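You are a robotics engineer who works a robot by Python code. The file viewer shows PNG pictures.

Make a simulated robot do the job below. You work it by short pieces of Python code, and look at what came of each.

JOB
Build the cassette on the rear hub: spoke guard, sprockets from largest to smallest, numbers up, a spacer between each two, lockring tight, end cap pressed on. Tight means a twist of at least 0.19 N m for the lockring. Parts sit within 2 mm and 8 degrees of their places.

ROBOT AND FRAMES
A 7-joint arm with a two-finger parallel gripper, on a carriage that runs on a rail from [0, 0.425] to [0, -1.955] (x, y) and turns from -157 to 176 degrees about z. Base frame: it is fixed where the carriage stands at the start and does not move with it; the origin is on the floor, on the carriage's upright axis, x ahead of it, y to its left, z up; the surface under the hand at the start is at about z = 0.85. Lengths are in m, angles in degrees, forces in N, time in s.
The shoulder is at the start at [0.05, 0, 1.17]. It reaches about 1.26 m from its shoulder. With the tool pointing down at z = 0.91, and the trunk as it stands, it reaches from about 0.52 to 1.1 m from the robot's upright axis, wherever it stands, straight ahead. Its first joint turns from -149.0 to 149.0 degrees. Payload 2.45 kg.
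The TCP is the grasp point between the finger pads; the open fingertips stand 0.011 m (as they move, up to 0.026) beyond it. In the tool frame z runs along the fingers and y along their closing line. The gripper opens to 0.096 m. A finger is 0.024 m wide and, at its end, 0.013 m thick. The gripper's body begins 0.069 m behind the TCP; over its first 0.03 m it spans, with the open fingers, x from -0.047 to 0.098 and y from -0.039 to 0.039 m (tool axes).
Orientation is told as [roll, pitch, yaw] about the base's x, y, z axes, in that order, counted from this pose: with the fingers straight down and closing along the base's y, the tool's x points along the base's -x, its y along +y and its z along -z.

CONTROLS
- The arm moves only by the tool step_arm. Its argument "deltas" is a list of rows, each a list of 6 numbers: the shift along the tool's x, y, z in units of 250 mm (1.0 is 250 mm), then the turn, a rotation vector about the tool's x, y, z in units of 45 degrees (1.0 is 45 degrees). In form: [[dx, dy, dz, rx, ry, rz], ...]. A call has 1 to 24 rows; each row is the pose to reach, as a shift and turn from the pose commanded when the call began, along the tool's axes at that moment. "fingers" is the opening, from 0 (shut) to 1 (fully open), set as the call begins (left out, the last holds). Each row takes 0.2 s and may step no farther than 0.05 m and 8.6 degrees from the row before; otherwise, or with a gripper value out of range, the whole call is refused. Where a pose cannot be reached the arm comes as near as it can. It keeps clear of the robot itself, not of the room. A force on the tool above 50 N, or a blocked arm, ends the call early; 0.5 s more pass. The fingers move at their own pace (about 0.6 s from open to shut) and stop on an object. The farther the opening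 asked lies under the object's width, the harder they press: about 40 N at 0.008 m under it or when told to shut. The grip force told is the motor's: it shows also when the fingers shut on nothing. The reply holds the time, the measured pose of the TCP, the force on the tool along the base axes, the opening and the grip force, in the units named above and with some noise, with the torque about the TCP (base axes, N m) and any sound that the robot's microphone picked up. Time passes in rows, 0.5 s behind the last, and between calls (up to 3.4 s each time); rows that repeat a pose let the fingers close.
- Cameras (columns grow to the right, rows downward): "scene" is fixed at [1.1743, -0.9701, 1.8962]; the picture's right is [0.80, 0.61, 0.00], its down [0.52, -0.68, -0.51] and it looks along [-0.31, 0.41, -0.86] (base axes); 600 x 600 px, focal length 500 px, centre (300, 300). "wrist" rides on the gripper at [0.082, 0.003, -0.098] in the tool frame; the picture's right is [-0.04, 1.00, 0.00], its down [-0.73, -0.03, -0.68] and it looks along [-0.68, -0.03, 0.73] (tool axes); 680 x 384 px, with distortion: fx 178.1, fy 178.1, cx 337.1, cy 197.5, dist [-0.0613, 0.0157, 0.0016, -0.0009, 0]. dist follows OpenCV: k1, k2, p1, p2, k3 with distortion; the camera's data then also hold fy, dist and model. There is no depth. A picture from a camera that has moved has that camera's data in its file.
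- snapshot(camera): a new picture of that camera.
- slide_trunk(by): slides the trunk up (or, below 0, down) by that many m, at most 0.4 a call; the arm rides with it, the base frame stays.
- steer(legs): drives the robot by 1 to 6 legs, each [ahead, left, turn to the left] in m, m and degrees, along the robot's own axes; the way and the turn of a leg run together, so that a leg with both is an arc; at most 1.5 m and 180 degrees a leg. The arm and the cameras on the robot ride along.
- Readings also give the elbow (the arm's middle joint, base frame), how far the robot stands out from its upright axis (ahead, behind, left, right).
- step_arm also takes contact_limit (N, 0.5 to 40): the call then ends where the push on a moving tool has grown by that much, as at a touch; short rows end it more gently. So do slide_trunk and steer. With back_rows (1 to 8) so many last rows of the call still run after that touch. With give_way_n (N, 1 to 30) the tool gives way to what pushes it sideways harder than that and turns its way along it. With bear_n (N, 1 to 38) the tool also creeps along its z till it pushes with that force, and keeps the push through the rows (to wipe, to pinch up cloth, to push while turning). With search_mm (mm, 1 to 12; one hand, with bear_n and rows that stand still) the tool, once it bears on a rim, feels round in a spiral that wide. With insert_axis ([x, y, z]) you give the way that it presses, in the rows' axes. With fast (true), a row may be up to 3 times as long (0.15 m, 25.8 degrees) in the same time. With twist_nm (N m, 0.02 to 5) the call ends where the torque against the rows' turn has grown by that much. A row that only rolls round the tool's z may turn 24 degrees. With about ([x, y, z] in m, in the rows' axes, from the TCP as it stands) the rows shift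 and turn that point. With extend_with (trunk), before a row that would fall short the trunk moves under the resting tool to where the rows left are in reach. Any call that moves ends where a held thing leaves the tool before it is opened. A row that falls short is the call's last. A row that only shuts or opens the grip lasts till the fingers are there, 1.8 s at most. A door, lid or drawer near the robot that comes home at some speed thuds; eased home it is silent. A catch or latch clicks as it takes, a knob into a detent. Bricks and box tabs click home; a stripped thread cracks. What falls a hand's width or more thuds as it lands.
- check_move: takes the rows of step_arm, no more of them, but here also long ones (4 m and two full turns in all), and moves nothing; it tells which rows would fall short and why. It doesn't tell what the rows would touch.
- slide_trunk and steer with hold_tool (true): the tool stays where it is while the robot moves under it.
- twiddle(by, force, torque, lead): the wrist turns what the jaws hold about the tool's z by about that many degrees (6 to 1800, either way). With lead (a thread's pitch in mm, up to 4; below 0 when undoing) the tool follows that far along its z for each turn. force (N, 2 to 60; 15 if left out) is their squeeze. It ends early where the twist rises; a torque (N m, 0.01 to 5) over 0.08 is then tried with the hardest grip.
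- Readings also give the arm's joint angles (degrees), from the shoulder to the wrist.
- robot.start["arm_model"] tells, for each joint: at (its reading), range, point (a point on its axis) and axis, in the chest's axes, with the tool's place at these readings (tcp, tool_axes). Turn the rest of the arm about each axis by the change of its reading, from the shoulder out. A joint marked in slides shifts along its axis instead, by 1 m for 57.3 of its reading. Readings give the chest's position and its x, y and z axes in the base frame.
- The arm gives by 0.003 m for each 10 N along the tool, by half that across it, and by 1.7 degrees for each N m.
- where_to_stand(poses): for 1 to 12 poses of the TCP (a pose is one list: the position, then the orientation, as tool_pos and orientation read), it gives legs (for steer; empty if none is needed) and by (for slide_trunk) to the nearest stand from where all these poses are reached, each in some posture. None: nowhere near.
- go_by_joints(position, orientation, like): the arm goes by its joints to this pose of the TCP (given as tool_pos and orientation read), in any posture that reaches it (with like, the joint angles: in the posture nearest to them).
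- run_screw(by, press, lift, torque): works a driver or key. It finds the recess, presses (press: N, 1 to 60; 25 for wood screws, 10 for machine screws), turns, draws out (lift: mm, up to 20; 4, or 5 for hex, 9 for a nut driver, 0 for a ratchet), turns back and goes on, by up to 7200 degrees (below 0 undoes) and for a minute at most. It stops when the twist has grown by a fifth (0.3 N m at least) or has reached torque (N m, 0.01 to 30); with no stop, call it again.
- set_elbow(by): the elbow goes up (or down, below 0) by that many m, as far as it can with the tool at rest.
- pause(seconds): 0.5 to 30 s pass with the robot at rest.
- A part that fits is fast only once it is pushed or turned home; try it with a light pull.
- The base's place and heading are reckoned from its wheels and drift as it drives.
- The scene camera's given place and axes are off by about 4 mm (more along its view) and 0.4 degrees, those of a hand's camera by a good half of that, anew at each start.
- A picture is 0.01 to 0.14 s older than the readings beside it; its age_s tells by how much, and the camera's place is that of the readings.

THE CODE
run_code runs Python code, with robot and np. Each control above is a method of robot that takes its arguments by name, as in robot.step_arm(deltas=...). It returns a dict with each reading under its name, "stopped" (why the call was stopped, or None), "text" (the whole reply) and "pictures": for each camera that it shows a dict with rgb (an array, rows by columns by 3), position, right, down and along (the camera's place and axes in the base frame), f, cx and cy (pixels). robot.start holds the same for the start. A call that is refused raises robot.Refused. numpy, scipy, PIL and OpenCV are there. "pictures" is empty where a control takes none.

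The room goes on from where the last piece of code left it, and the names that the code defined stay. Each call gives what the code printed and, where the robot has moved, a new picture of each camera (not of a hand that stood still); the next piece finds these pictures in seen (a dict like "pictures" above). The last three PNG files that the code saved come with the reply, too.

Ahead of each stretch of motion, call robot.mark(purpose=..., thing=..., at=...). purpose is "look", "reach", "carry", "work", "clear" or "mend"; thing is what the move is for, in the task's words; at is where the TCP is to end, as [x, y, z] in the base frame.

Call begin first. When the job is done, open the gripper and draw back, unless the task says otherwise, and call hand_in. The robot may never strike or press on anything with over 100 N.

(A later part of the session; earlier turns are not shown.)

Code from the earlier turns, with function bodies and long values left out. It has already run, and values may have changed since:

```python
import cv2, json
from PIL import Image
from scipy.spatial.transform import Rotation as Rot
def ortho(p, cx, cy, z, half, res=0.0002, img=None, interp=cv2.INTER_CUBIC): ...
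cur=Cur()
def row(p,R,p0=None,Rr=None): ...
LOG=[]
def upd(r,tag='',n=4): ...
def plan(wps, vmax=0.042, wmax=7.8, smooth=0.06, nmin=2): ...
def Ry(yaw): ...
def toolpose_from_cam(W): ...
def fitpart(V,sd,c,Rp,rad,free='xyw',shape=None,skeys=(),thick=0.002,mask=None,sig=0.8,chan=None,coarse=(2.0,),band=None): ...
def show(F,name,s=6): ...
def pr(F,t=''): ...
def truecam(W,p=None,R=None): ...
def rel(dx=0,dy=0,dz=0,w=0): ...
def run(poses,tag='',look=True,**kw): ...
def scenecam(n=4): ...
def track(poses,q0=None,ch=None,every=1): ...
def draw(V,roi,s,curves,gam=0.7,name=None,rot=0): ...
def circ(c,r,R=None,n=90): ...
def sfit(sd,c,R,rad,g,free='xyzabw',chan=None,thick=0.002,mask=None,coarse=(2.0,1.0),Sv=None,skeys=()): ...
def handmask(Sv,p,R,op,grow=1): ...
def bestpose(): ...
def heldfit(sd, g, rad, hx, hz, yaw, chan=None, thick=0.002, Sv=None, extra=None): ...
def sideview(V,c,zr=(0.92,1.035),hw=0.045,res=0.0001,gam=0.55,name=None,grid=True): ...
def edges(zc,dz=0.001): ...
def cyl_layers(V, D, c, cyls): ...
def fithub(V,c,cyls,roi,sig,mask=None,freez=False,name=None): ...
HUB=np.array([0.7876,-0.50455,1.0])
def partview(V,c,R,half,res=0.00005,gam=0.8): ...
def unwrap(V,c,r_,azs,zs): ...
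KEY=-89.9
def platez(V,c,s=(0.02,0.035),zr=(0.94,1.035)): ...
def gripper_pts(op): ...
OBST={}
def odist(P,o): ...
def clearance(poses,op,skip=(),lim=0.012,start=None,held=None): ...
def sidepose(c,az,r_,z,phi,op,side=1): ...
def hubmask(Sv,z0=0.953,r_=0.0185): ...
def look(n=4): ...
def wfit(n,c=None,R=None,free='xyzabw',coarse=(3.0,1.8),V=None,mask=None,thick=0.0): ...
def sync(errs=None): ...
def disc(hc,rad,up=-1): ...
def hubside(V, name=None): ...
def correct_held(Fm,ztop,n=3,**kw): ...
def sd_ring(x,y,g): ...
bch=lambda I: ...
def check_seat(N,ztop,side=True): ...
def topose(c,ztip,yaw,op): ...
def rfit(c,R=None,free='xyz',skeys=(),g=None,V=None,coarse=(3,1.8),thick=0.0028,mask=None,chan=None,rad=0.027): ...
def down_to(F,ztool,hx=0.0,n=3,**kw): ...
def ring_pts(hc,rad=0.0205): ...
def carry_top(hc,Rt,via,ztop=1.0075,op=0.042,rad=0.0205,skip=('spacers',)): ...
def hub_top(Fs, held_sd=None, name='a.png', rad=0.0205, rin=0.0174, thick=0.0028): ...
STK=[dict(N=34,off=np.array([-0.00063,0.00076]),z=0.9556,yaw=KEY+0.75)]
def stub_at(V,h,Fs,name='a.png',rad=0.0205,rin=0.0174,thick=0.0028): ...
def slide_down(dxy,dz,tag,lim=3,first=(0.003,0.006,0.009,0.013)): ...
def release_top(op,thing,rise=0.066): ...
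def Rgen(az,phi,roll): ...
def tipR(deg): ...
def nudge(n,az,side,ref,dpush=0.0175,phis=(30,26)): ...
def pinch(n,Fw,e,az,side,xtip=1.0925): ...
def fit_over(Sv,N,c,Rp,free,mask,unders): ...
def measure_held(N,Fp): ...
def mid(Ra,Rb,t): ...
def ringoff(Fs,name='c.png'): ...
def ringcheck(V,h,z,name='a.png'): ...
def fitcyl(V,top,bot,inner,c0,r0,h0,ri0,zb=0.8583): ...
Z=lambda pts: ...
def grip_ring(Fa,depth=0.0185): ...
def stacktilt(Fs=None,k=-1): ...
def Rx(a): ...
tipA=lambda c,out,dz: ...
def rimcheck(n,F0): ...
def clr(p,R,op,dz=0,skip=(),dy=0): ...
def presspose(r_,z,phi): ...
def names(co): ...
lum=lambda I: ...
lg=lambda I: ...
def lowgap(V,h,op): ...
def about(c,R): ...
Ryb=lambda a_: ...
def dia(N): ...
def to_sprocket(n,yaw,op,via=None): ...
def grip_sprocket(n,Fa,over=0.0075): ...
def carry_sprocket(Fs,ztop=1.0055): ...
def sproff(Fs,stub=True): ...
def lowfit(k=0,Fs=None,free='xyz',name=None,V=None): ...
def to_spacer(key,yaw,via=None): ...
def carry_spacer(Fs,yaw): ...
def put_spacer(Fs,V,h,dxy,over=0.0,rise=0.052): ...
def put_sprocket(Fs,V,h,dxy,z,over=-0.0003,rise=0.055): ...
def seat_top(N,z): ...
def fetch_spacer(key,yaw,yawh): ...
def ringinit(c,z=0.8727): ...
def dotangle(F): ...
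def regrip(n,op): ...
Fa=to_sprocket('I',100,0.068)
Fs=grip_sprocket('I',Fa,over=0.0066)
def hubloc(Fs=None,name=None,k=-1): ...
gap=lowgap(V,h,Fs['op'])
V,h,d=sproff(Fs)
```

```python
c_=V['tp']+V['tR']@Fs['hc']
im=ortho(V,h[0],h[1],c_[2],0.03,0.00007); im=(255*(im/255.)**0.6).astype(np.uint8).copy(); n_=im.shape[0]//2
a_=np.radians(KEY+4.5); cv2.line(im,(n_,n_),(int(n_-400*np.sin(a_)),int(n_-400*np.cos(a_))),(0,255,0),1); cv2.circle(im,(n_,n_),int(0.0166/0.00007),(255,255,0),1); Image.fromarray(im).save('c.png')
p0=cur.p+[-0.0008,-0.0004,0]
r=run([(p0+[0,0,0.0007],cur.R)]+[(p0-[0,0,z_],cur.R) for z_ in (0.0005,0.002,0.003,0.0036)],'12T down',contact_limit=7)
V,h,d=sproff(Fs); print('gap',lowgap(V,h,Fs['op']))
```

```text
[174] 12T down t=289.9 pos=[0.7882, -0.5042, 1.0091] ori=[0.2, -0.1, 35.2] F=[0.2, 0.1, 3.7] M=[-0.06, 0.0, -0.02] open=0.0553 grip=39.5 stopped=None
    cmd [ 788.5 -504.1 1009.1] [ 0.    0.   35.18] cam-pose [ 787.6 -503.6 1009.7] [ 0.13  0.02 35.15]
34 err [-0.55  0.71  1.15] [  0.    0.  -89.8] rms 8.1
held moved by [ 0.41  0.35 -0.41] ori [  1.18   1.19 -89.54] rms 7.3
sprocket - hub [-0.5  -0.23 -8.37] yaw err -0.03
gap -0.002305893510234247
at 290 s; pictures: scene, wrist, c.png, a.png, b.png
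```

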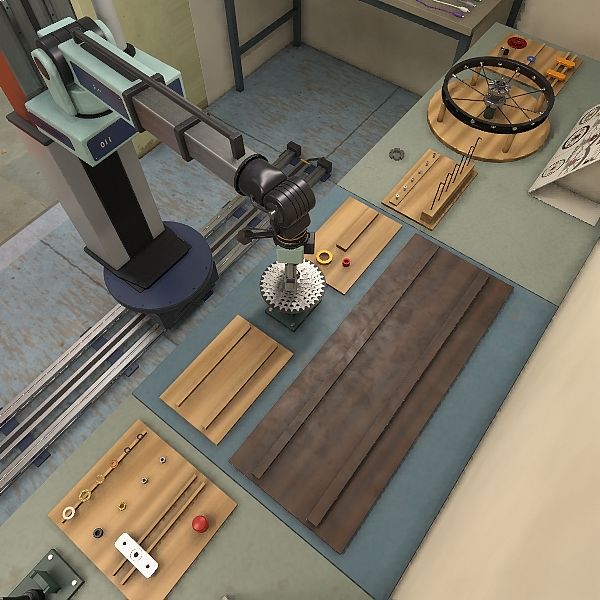

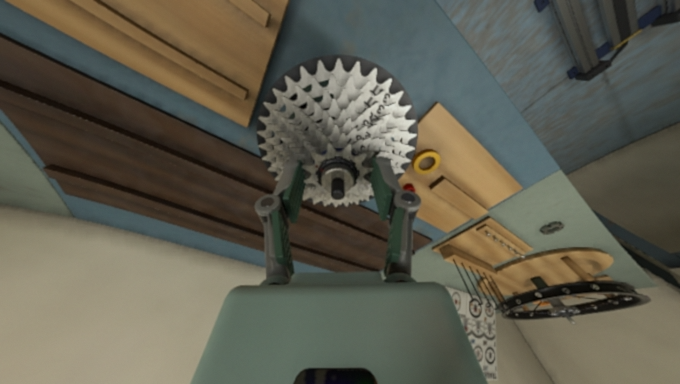

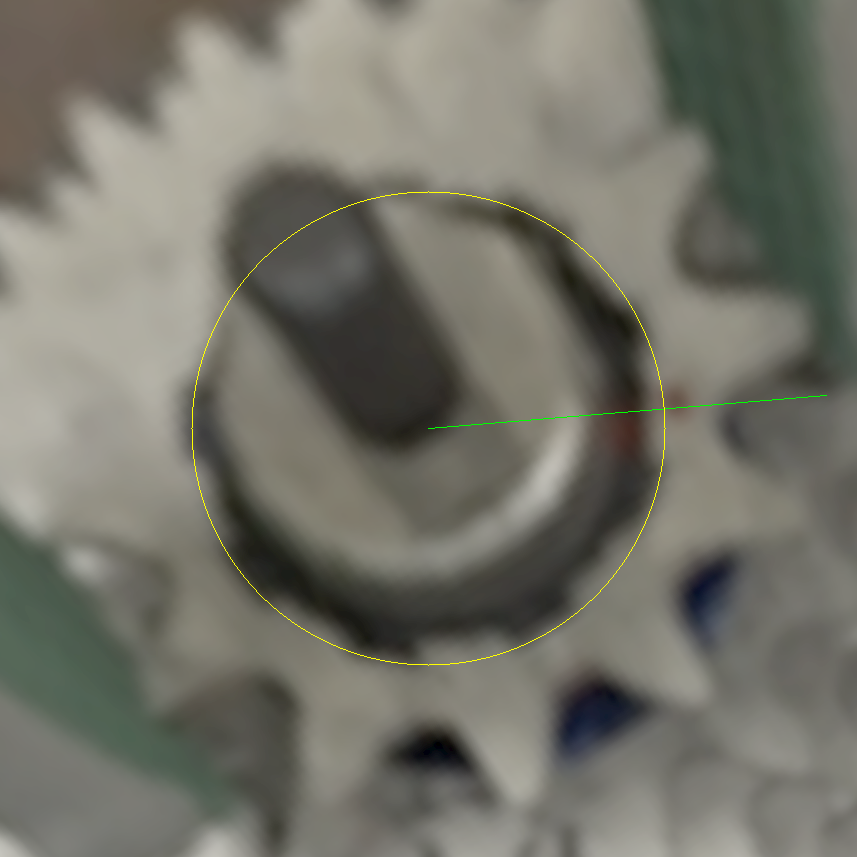

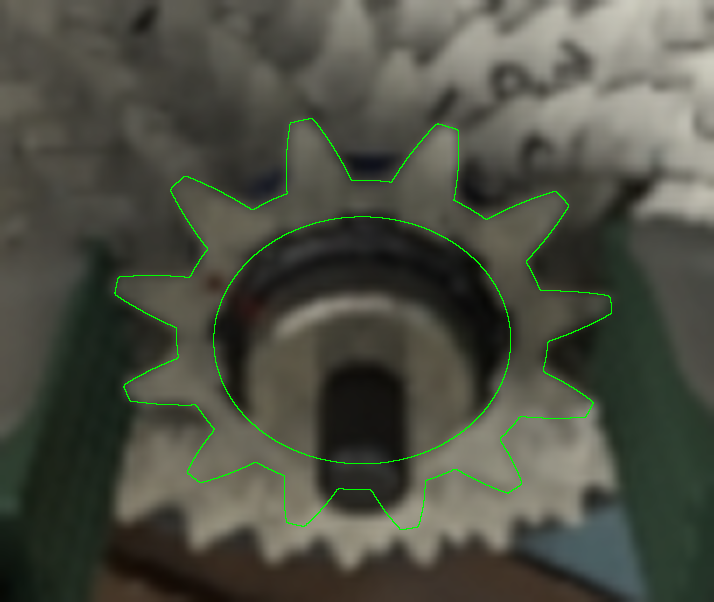

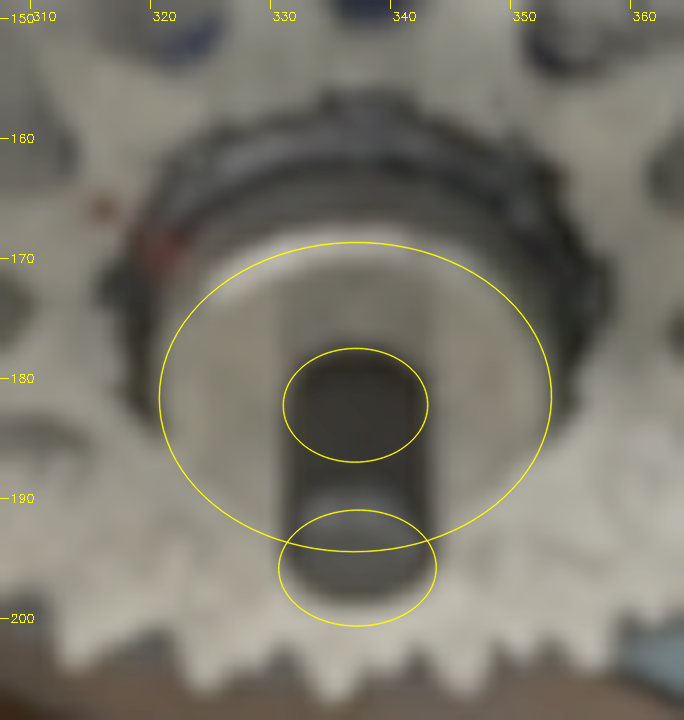

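```python
release_top(0.066,'sprocket (12 teeth)',rise=0.044)
seat_top(12,0.9912)
V,h=hubloc(); c_=np.r_[h[:2],0.9912+h[2]-1]
draw(V,(295,105,380,185),11,[(circ(c_,0.0278),(0,255,0))],gam=0.7,name='b.png')
```

```text
[175] release t=290.7 pos=[0.7877, -0.5049, 1.0076] ori=[0.2, -0.1, 35.2] F=[0.7, 0.4, 0.0] M=[0.02, 0.03, 0.02] open=0.0662 grip=0.1 stopped=None
    ['mean force: [-0.12, -0.18, 1.36]']
    cmd [ 788.5 -504.1 1009.1] [ 0.    0.   35.18] cam-pose [ 787.9 -504.7 1007.1] [ 0.09  0.06 35.18]
[176] rise t=291.8 pos=[0.7883, -0.5053, 1.0505] ori=[0.2, -0.1, 35.2] F=[-0.3, 0.4, 0.5] M=[0.05, -0.02, 0.0] open=0.0662 grip=0.1 stopped=None
    cmd [ 788.5 -504.1 1053.1] [ 0.    0.   35.18] cam-pose [ 788.5 -504.  1050. ] [ 0.14  0.12 35.22]
12 free fit [-3.45 -0.85 11.33] [-11.23   1.96 -93.23] rms 7.6
34 err [ 0.04 -0.24 -0.21] [  0.    0.  -89.8] rms 7.0
top vs 34T, off the model by [-3.49 -0.61 11.54]
34 err [ 0.04 -0.24 -0.21] [  0.    0.  -89.8] rms 7.0
at 292 s; pictures: scene, wrist, a.png, b.png
```

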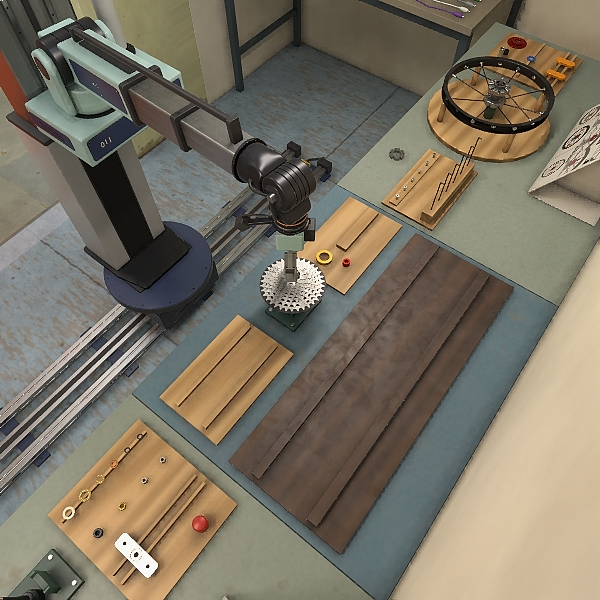

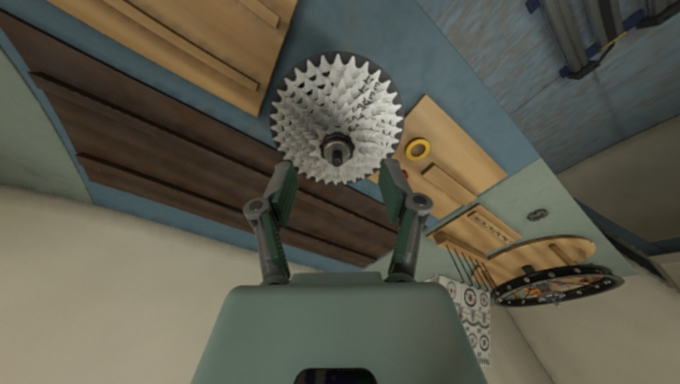

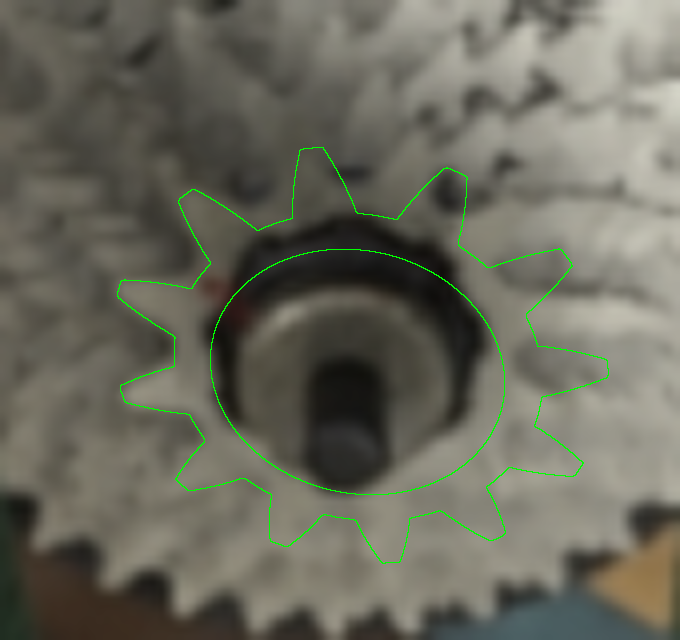

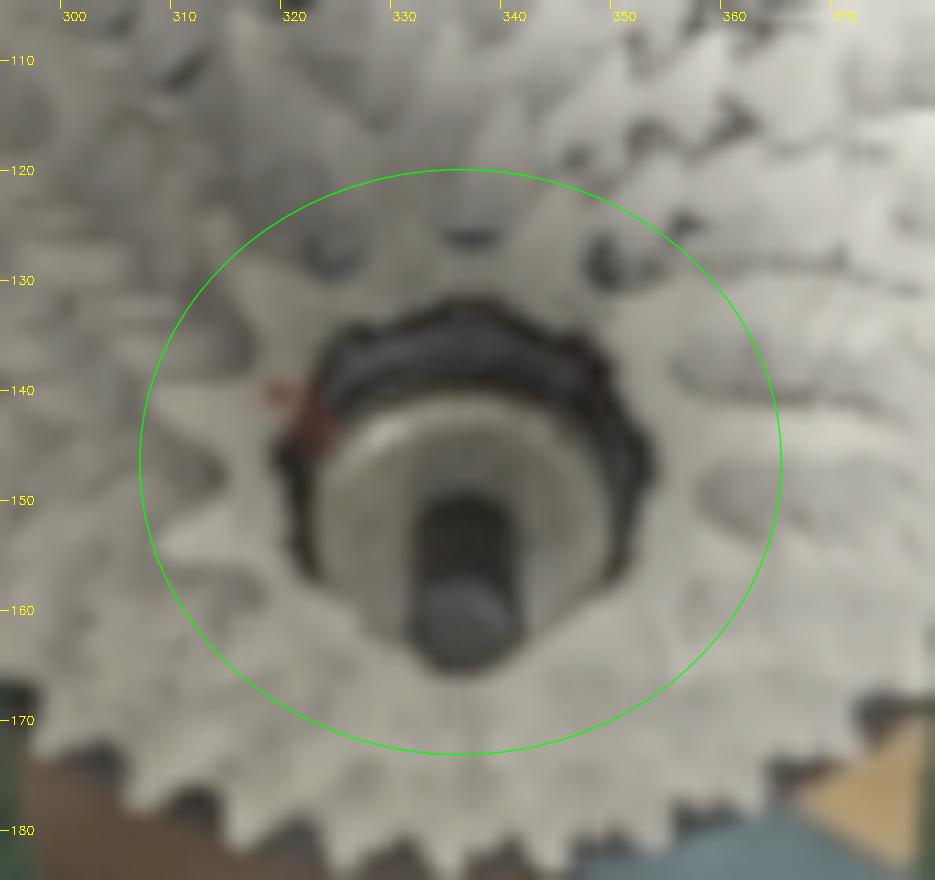

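```python
STK[-1]['yaw']=KEY
cL=np.array([0.7640,-0.3490,0.8680]); print(OBST['small'],OBST['board2'])
a=topose(cL,0.882,145,0.056)
ps=plan([(np.array([0.778,-0.44,1.06]),Ry(68)),(np.array([0.766,-0.358,1.0]),Ry(118)),(a[0]+[0,0,0.025],Ry(141)),a],smooth=0.05)
clearance(ps,0.056,lim=0.03); print(len(ps)); q=track(ps,every=4)
print(robot.check_move(deltas=[row(p,R) for p,R in ps])['text'])
```

```text
('b', (0.74, 0.835), (-0.375, -0.14), (0, 0.873)) ('b', (0.697, 0.868), (-0.404, -0.14), (0, 0.8583))
clearance: {'finger-small': (np.float64(9.0), 16), 'finger-axle': (np.float64(17.5), 2), 'finger-board2': (np.float64(23.7), 16), 'finger-table': (np.float64(29.7), 16)}
17
0 [ 0.788 -0.499  1.054] [  7.  98.   8.   8.  -0. -98. -45.] wrist [ 0.788 -0.499  1.27 ]
4 [ 0.779 -0.446  1.059] [  3.  98.   8.   8.  -0. -98. -68.] wrist [ 0.779 -0.446  1.275]
8 [ 0.772 -0.397  1.029] [ -1.  96.   8.   8.  -0. -96. -93.] wrist [ 0.772 -0.397  1.245]
12 [ 0.766 -0.356  0.985] [  -5.   93.    7.    7.   -0.  -93. -119.] wrist [ 0.766 -0.356  1.202]
16 [ 0.764 -0.349  0.906] [  -5.   86.    7.    7.   -0.  -86. -141.] wrist [ 0.764 -0.349  1.122]
every row is in reach
at 292 s; pictures: scene, wrist
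```

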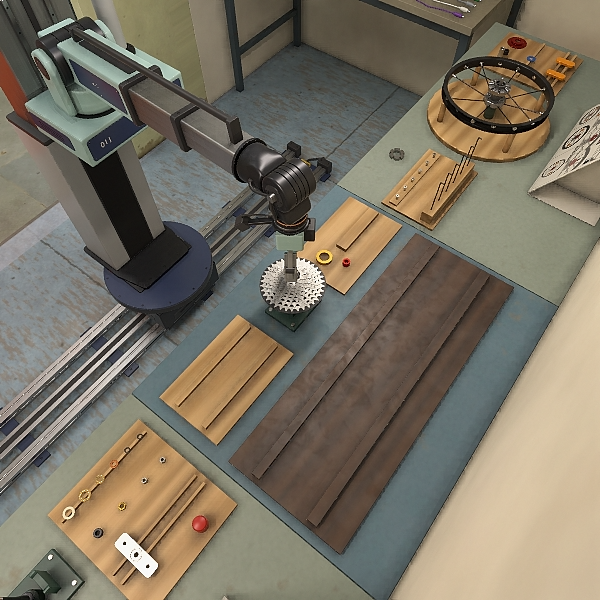

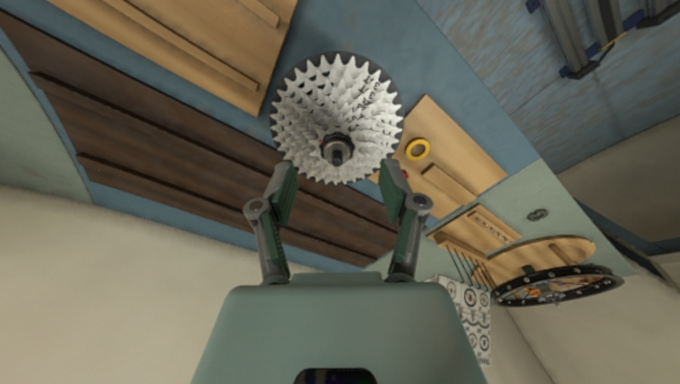

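```python
robot.mark(purpose='reach',thing='lockring',at=list(a[0]-[0,0,0.021]))
r=run(ps,'above lockring',fingers=0.056/0.096)
V=truecam(cur.W)
GL=dict(ro=0.0206,ri=0.0128)
ych=lambda I: np.stack([(I[...,0]+I[...,1])*0.5-I[...,2],I.mean(2)*0.3],-1)
draw(V,(290,120,385,205),11,[(circ(cL,0.0206),(0,255,0)),(circ(cL,0.0128),(0,255,0)),(circ(cL-[0,0,0.0097],0.0206),(255,255,0))],gam=0.8,name='a.png')
Image.fromarray(ortho(V,0.78,-0.335,0.8583,0.07,0.00015)).save('b.png')
```

```text
[177] above lockring t=295.7 pos=[0.7628, -0.3489, 0.9054] ori=[0.0, -0.2, 145.1] F=[0.2, -0.6, 0.6] M=[0.01, 0.01, 0.0] open=0.0563 grip=0.2 stopped=None
    cmd [ 764.  -349.   905.9] [  0.   0. 145.] cam-pose [ 763.3 -349.8  905.7] [  0.01  -0.19 145.02]
at 296 s; pictures: scene, wrist, a.png, b.png
```

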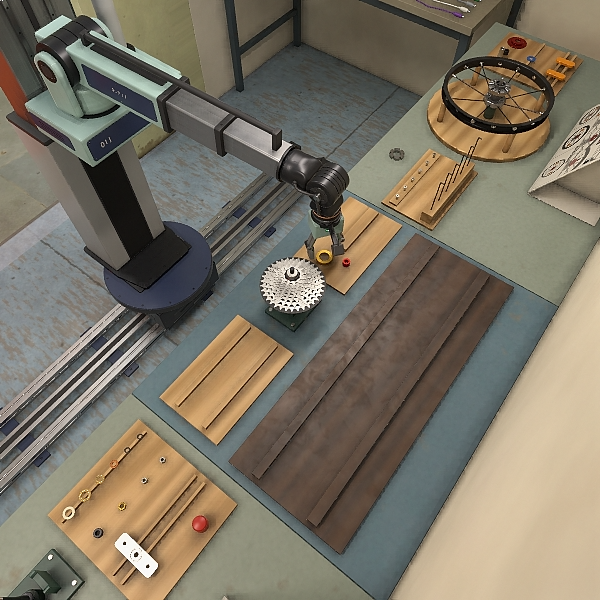

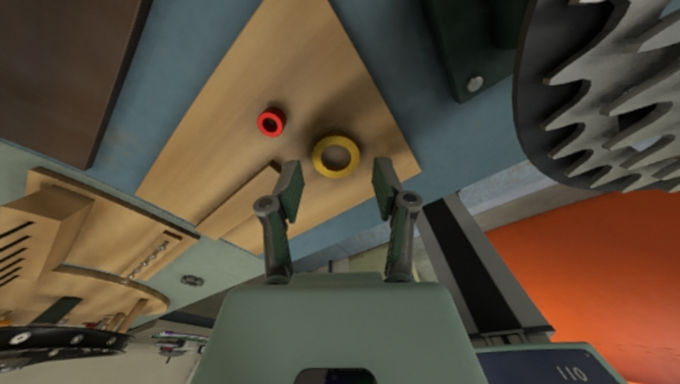

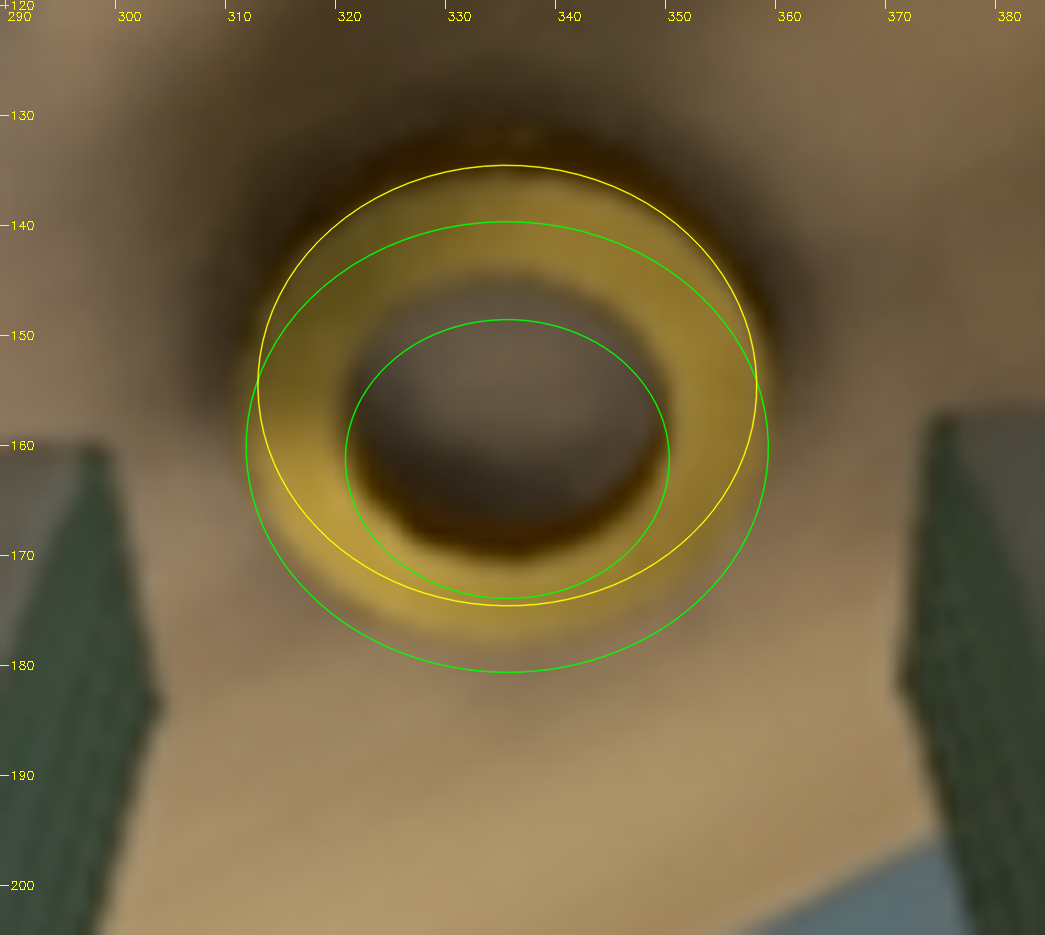

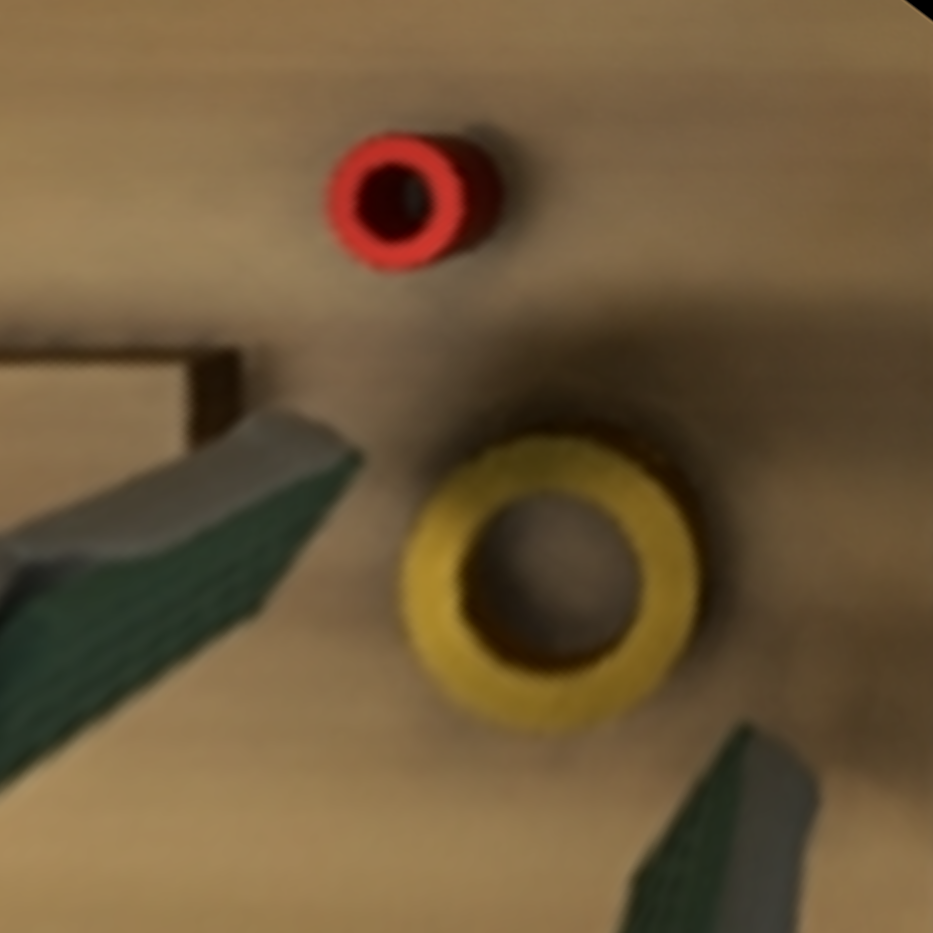

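```python
ych=lambda I: np.stack([(I[...,0]*0.4+I[...,1]*0.6)-I[...,2]*1.0],-1)
c0=np.array([0.7667,-0.3508,0.868])
Fl=rfit(c0,free='xy',skeys=('ro','ri'),g=dict(GL),thick=0,chan=ych,coarse=(2,)); show(Fl,'a.png',10)
Sv=scenecam()
Fsc=fitpart(Sv,sd_ring,c0,np.eye(3),0.027,'xy',dict(GL),('ro','ri'),thick=0,sig=0.6,coarse=(1.2,),chan=ych); pr(Fsc); show(Fsc,'b.png',20)
for i in (176,171,110,105):
    Vi=truecam(LOG[i]); ei=lowfit(0,V=Vi) if i>170 else np.zeros(3)
    Fi=rfit(c0+ei,free='xy',skeys=('ro','ri'),g=dict(GL),thick=0,chan=ych,coarse=(2.5,1.5),V=Vi); print('   ->',((Fi['c']-ei)*1000).round(2))
```

```text
[ 767.04 -351.09  868.  ] [0. 0. 0.] rms 2.24 {'ro': 20.56, 'ri': 12.82}
   in hand [ 3.99 -1.08 37.66]
 [ 765.24 -349.14  868.  ] [0. 0. 0.] rms 7.07 {'ro': 21.22, 'ri': 12.48}
34 err [ 0.04 -0.24 -0.21] [  0.    0.  -89.8] rms 7.0
 [ 765.27 -350.5   867.79] [0. 0. 0.] rms 2.41 {'ro': 20.9, 'ri': 12.37}
   in hand [-69.89 138.35 182.44]
   -> [ 765.23 -350.26  868.  ]
34 err [-0.66  0.36  1.79] [  0.    0.  -89.8] rms 7.8
 [ 764.52 -349.63  869.79] [0. 0. 0.] rms 2.57 {'ro': 20.95, 'ri': 12.46}
   in hand [-70.7  138.89 154.19]
   -> [ 765.18 -349.99  868.  ]
 [ 764.22 -349.38  868.  ] [0. 0. 0.] rms 2.75 {'ro': 20.78, 'ri': 12.76}
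   in hand [ 24.41 157.38 181.98]
   -> [ 764.22 -349.38  868.  ]
 [ 765.37 -350.68  868.  ] [0. 0. 0.] rms 2.48 {'ro': 20.57, 'ri': 12.71}
   in hand [ 81.66 152.46 139.75]
   -> [ 765.37 -350.68  868.  ]
at 296 s; pictures: a.png, b.png
```

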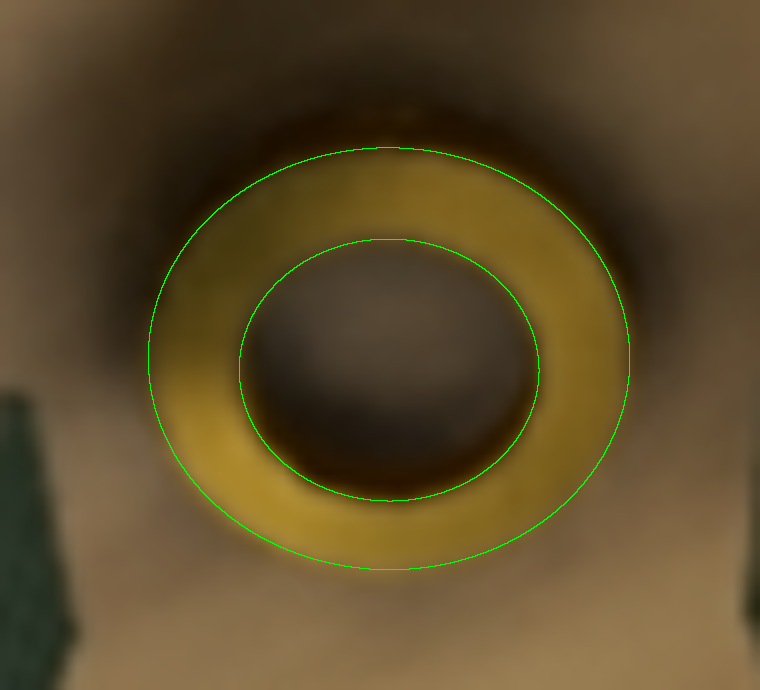

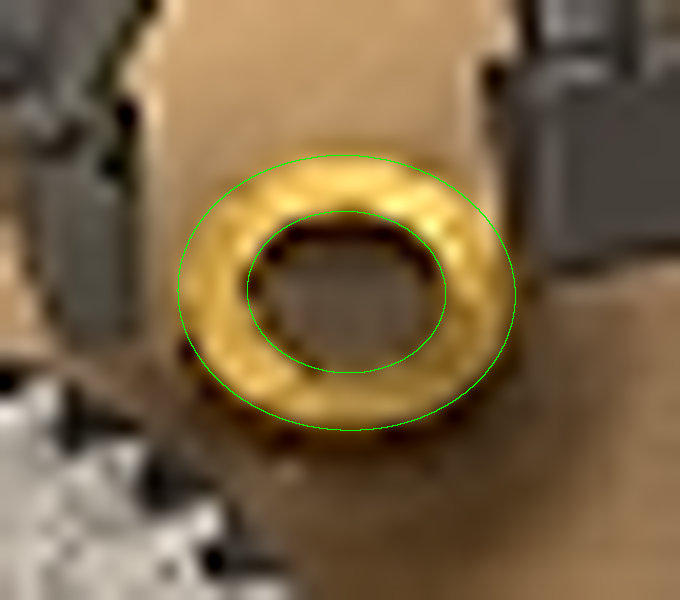

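```python
GL=dict(ro=0.02056,ri=0.01282)
def lfit(c,free='xyz',V=None): return rfit(c,free=free,g=GL,thick=0,chan=ych,coarse=(2,),V=V)
r=down_to(Fl,0.0172,n=3)
V=truecam(cur.W); F_=lfit(V['tp']+V['tR']@[0,0,0.0172]); show(F_,'b.png',9)
if abs(F_['hc'][0])<0.0012 and 0.0152<F_['hc'][2]<0.0192:
    r=run([rel()],'grip',fingers=0.034/0.096)
    V=truecam(cur.W); Fs=lfit(V['tp']+V['tR']@(F_['hc']*[1,0,1]),'xyzab'); show(Fs,'a.png',9)
```

```text
[178] down round part t=296.9 pos=[0.7671, -0.3507, 0.8828] ori=[0.0, -0.2, 145.1] F=[0.1, 0.7, 0.2] M=[-0.05, 0.01, -0.01] open=0.0563 grip=0.0 stopped=None
    cmd [ 767.9 -350.4  885.4] [  0.   0. 145.] cam-pose [ 766.7 -350.7  883.4] [  0.12  -0.14 145.02]
 [ 767.17 -349.76  867.67] [0. 0. 0.] rms 2.13 {'ro': 20.56, 'ri': 12.82}
   in hand [-0.1  -1.03 15.73]
[179] grip t=297.6 pos=[0.7673, -0.3512, 0.8841] ori=[0.0, -0.2, 145.1] F=[0.0, 0.0, 2.1] M=[0.03, -0.01, 0.0] open=0.041 grip=31.6 stopped=None
    ['mean force: [0.08, 0.44, 1.24]']
    cmd [ 767.9 -350.4  885.4] [  0.   0. 145.] cam-pose [ 766.6 -350.5  883.9] [  0.04  -0.15 145.02]
 [ 765.73 -350.07  866.44] [0.54 0.7  0.  ] rms 1.94 {'ro': 20.56, 'ri': 12.82}
   in hand [-0.93  0.09 17.48]
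at 298 s; pictures: scene, wrist, b.png, a.png
```

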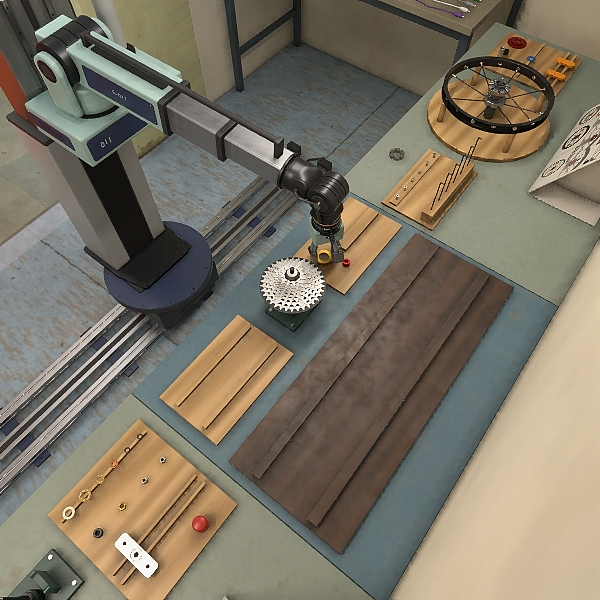

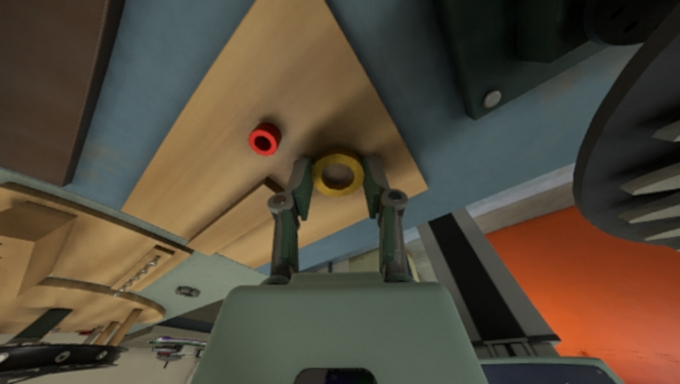

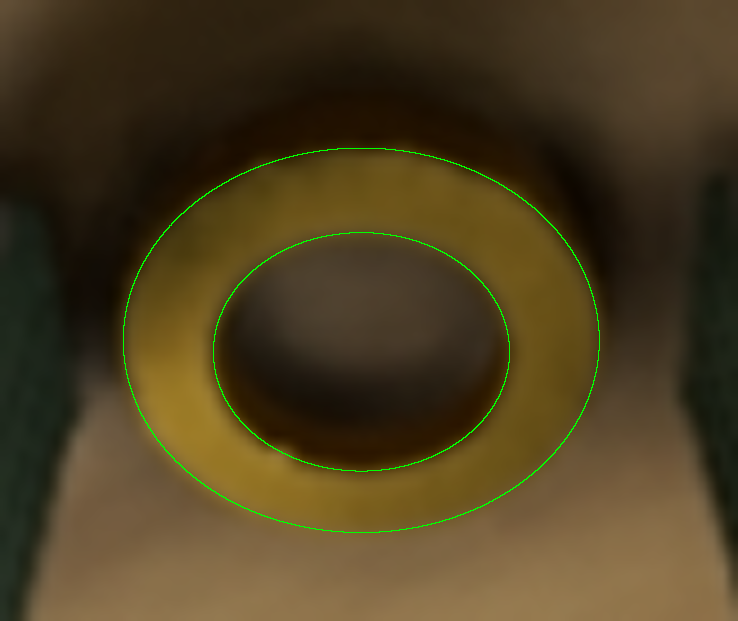

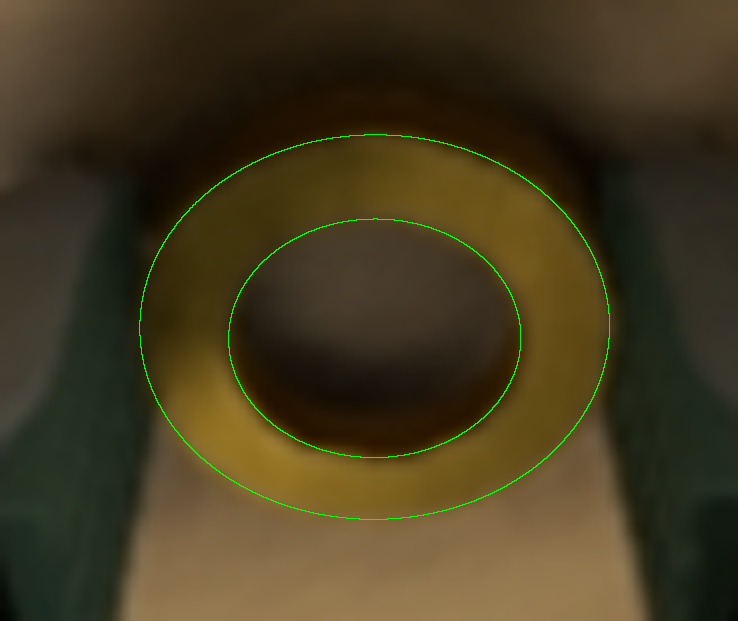

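```python
Fs['hc']=np.array([-0.0002,0.0001,0.01645]); Fs['hR']=np.diag([1.,-1,-1]); Fs['rad']=0.0206
ps,ph=carry_top(Fs['hc'],Ry(157),[(cur.p+[0,0,0.035],cur.R),(cur.p+[0.002,-0.012,0.15],Ry(151))],ztop=1.0145,op=0.041,skip=('small',))
print(robot.check_move(deltas=[row(p,R) for p,R in ps])['text']); q=track(ps,every=20)
robot.mark(purpose='carry',thing='lockring',at=list(ph-[0,0,0.006]))
r=run(ps,'lockring over hub')
V,h,d=ringoff(Fs); print(r['joint angles'],r["joints allow a turn about the tool's z of"])
c_=V['tp']+V['tR']@Fs['hc']
draw(V,(295,130,380,215),11,[(circ(c_,0.02056),(0,255,0)),(circ(c_,0.0128),(0,255,0)),(circ(h,0.0122),(255,255,0)),(circ(h+[0,0,0.015],0.0045),(255,255,0))],gam=0.7,name='a.png')
```

```text
clearance: {'finger-board2': (np.float64(4.3), 0), 'finger-hub': (np.float64(5.7), 12), 'finger-table': (np.float64(10.3), 0), 'held-board2': (np.float64(10.8), 0), 'held-hub': (np.float64(11.9), 12)}
every row is in reach
0 [ 0.768 -0.35   0.898] [  -5.   86.    8.    8.   -0.  -86. -141.] wrist [ 0.768 -0.35   1.115]
12 [ 0.788 -0.505  1.031] [   7.   96.    8.    8.   -0.  -96. -165.] wrist [ 0.788 -0.505  1.248]
[180] lockring over hub t=300.7 pos=[0.7867, -0.506, 1.0297] ori=[-0.1, -0.3, 157.2] F=[0.9, -0.2, -0.7] M=[0.01, -0.01, 0.0] open=0.041 grip=31.1 stopped=None
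    cmd [ 787.8 -504.5 1031. ] [  0.   0. 157.] cam-pose [ 786.7 -505.6 1028.1] [ -0.06  -0.29 157.08]
34 err [ 0.34 -0.61 -0.42] [  0.    0.  -89.8] rms 7.4
ring - hub [-1.5  -0.43 12.08]
[7.2, 95.8, 8.3, 8.3, 0.1, -96.0, -164.8] [330.0, 0.0]
at 301 s; pictures: scene, wrist, a.png
```

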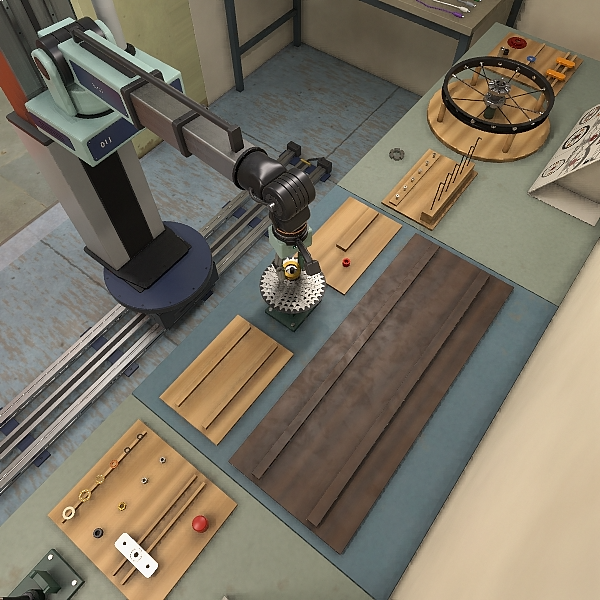

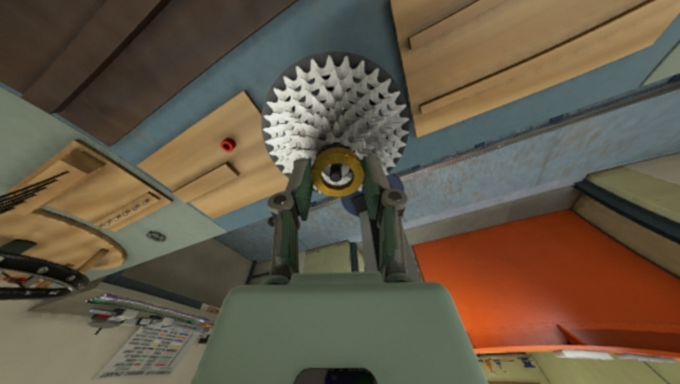

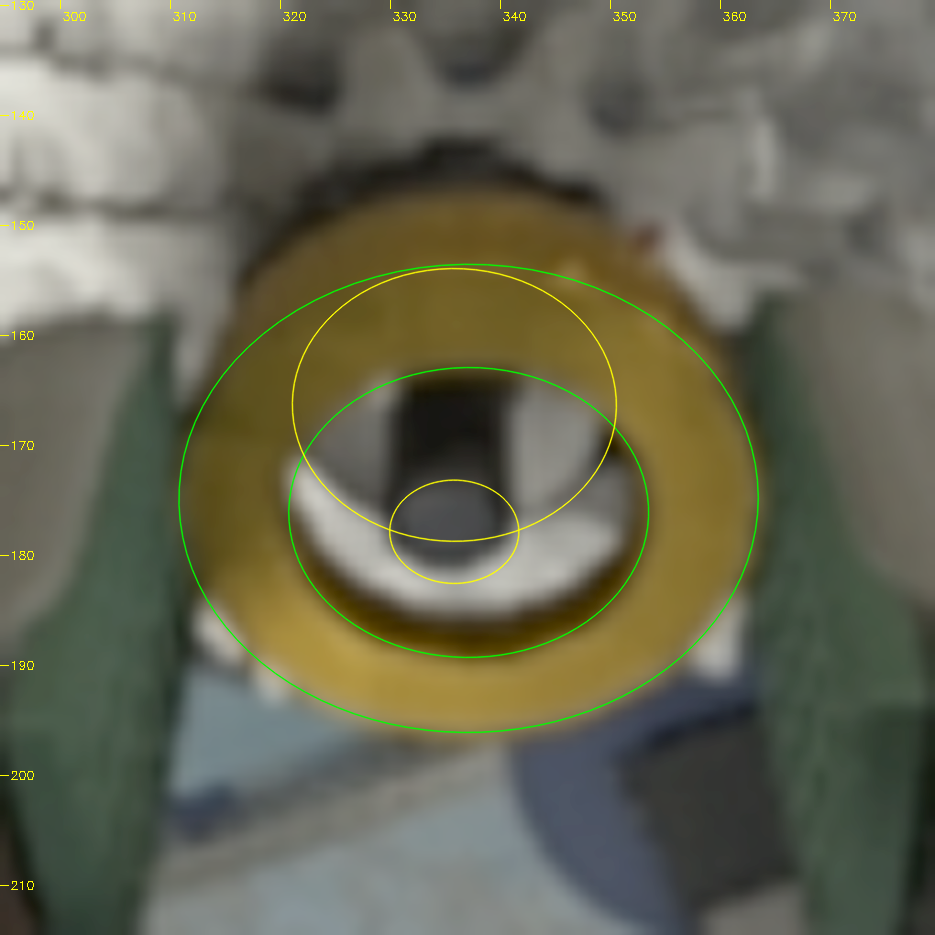

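```python
p0=cur.p+[0.0015,0.0002,0]
r=run([(p0-[0,0,z_],cur.R) for z_ in (0.0003,0.002,0.004,0.006,0.008,0.010,0.0115)],'lockring down',contact_limit=5)
def lockview(name='a.png'):
    V,h,d=ringoff(Fs); c_=V['tp']+V['tR']@Fs['hc']
    draw(V,(295,130,380,215),11,[(circ(c_,0.02056,V['tR']),(0,255,0)),(circ(c_,0.0128,V['tR']),(0,255,0)),(circ(h,0.0122),(255,255,0)),(circ(h+[0,0,0.0138],0.0045),(255,255,0))],gam=0.7,name=name); return V,h,d
V,h,d=lockview()
```

```text
[181] lockring down t=302.9 pos=[0.79, -0.5052, 1.0206] ori=[-0.1, -0.3, 157.1] F=[-1.8, 2.1, 1.0] M=[0.05, 0.01, -0.02] open=0.041 grip=30.7 stopped=stopped in row 7: the force on the tool changed by as much as was asked; the commanded pose now lies on the row's line, as far along as the tool got
    cmd [ 789.3 -504.3 1020.6] [  0.   0. 157.] cam-pose [ 789.6 -505.  1022.4] [ -0.15  -0.37 157.13]
34 err [ 1.23 -0.55  2.1 ] [  0.    0.  -89.8] rms 7.8
ring - hub [0.5  0.18 3.88]
at 303 s; pictures: scene, wrist, a.png
```

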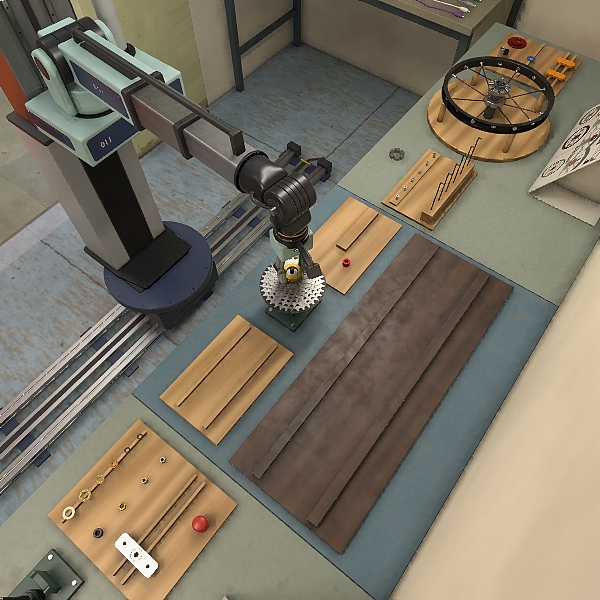

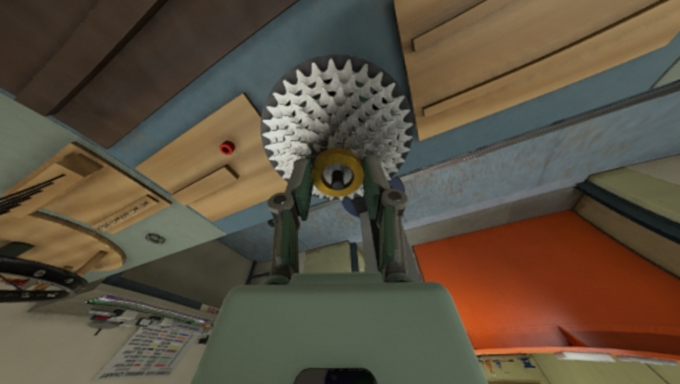

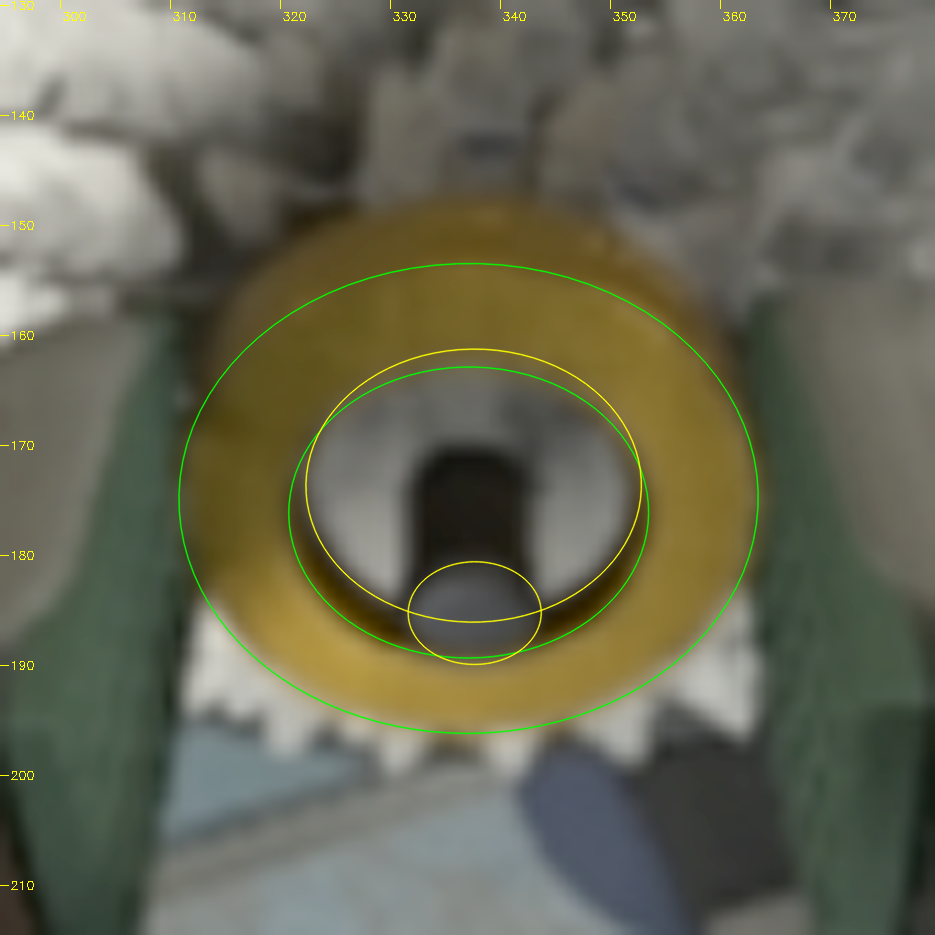

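```python
def screw(angles,tag,**kw):
    rows=[[0,0,0,0,0,a_/45.] for a_ in angles]; y0=cur.r['orientation'][2]
    r=robot.step_arm(deltas=rows,**kw); W=upd(r,tag); print(r['text'])
    q,Q=toolpose_from_cam(W); cur.p=0.5*(q+cur.mp); cur.R=Rot.from_matrix(np.array([Q,cur.mR])).mean().as_matrix()
    return r
robot.mark(purpose='work',thing='lockring',at=list(cur.p-[0,0,0.0027]))
ang=list(np.cumsum([6,10]+[12]*16+[10,8,7,6,6,6])); print(ang[-1])
r=screw(ang,'screw',fingers=0.0372/0.096,bear_n=5,twist_nm=0.13)
V,h,d=lockview()
```

```text
251
[182] screw t=308.2 pos=[0.7882, -0.5052, 1.0186] ori=[-0.2, 0.4, -93.7] F=[-5.3, 4.2, 3.8] M=[0.15, 0.11, 0.07] open=0.04 grip=15.0 stopped=None
clock: 308.2
tool_pos: [0.7882, -0.5052, 1.0186]
orientation: [-0.2, 0.4, -93.7]
wrist_force: [-5.3, 4.2, 3.8]
moment: [0.15, 0.11, 0.07]
opening: 0.04
grip_force: 15.0
joint angles: [7.2, 95.1, 8.3, 8.3, 0.4, -95.4, 86.0]
elbow: [0.6915, -0.4958, 1.2278]
joints allow a turn about the tool's z of: [80.0, -250.0]
trunk travel left (down, up): [-0.675, 0.035]
robot x, y, heading: [-0.002, -0.4042, -0.5]
stands out: [0.832, 0.267, 1.042, 1.761]
chest position: [-0.0013, -0.4052, 1.1705]
chest axes: [[0.9999, -0.0106, 0.0008], [0.0106, 0.9999, -0.0004], [-0.0008, 0.0004, 1.0]]
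34 err [1.11 0.39 1.11] [  0.    0.  -89.8] rms 7.3
ring - hub [-0.27 -0.79  3.11]
at 308 s; pictures: scene, wrist, a.png
```

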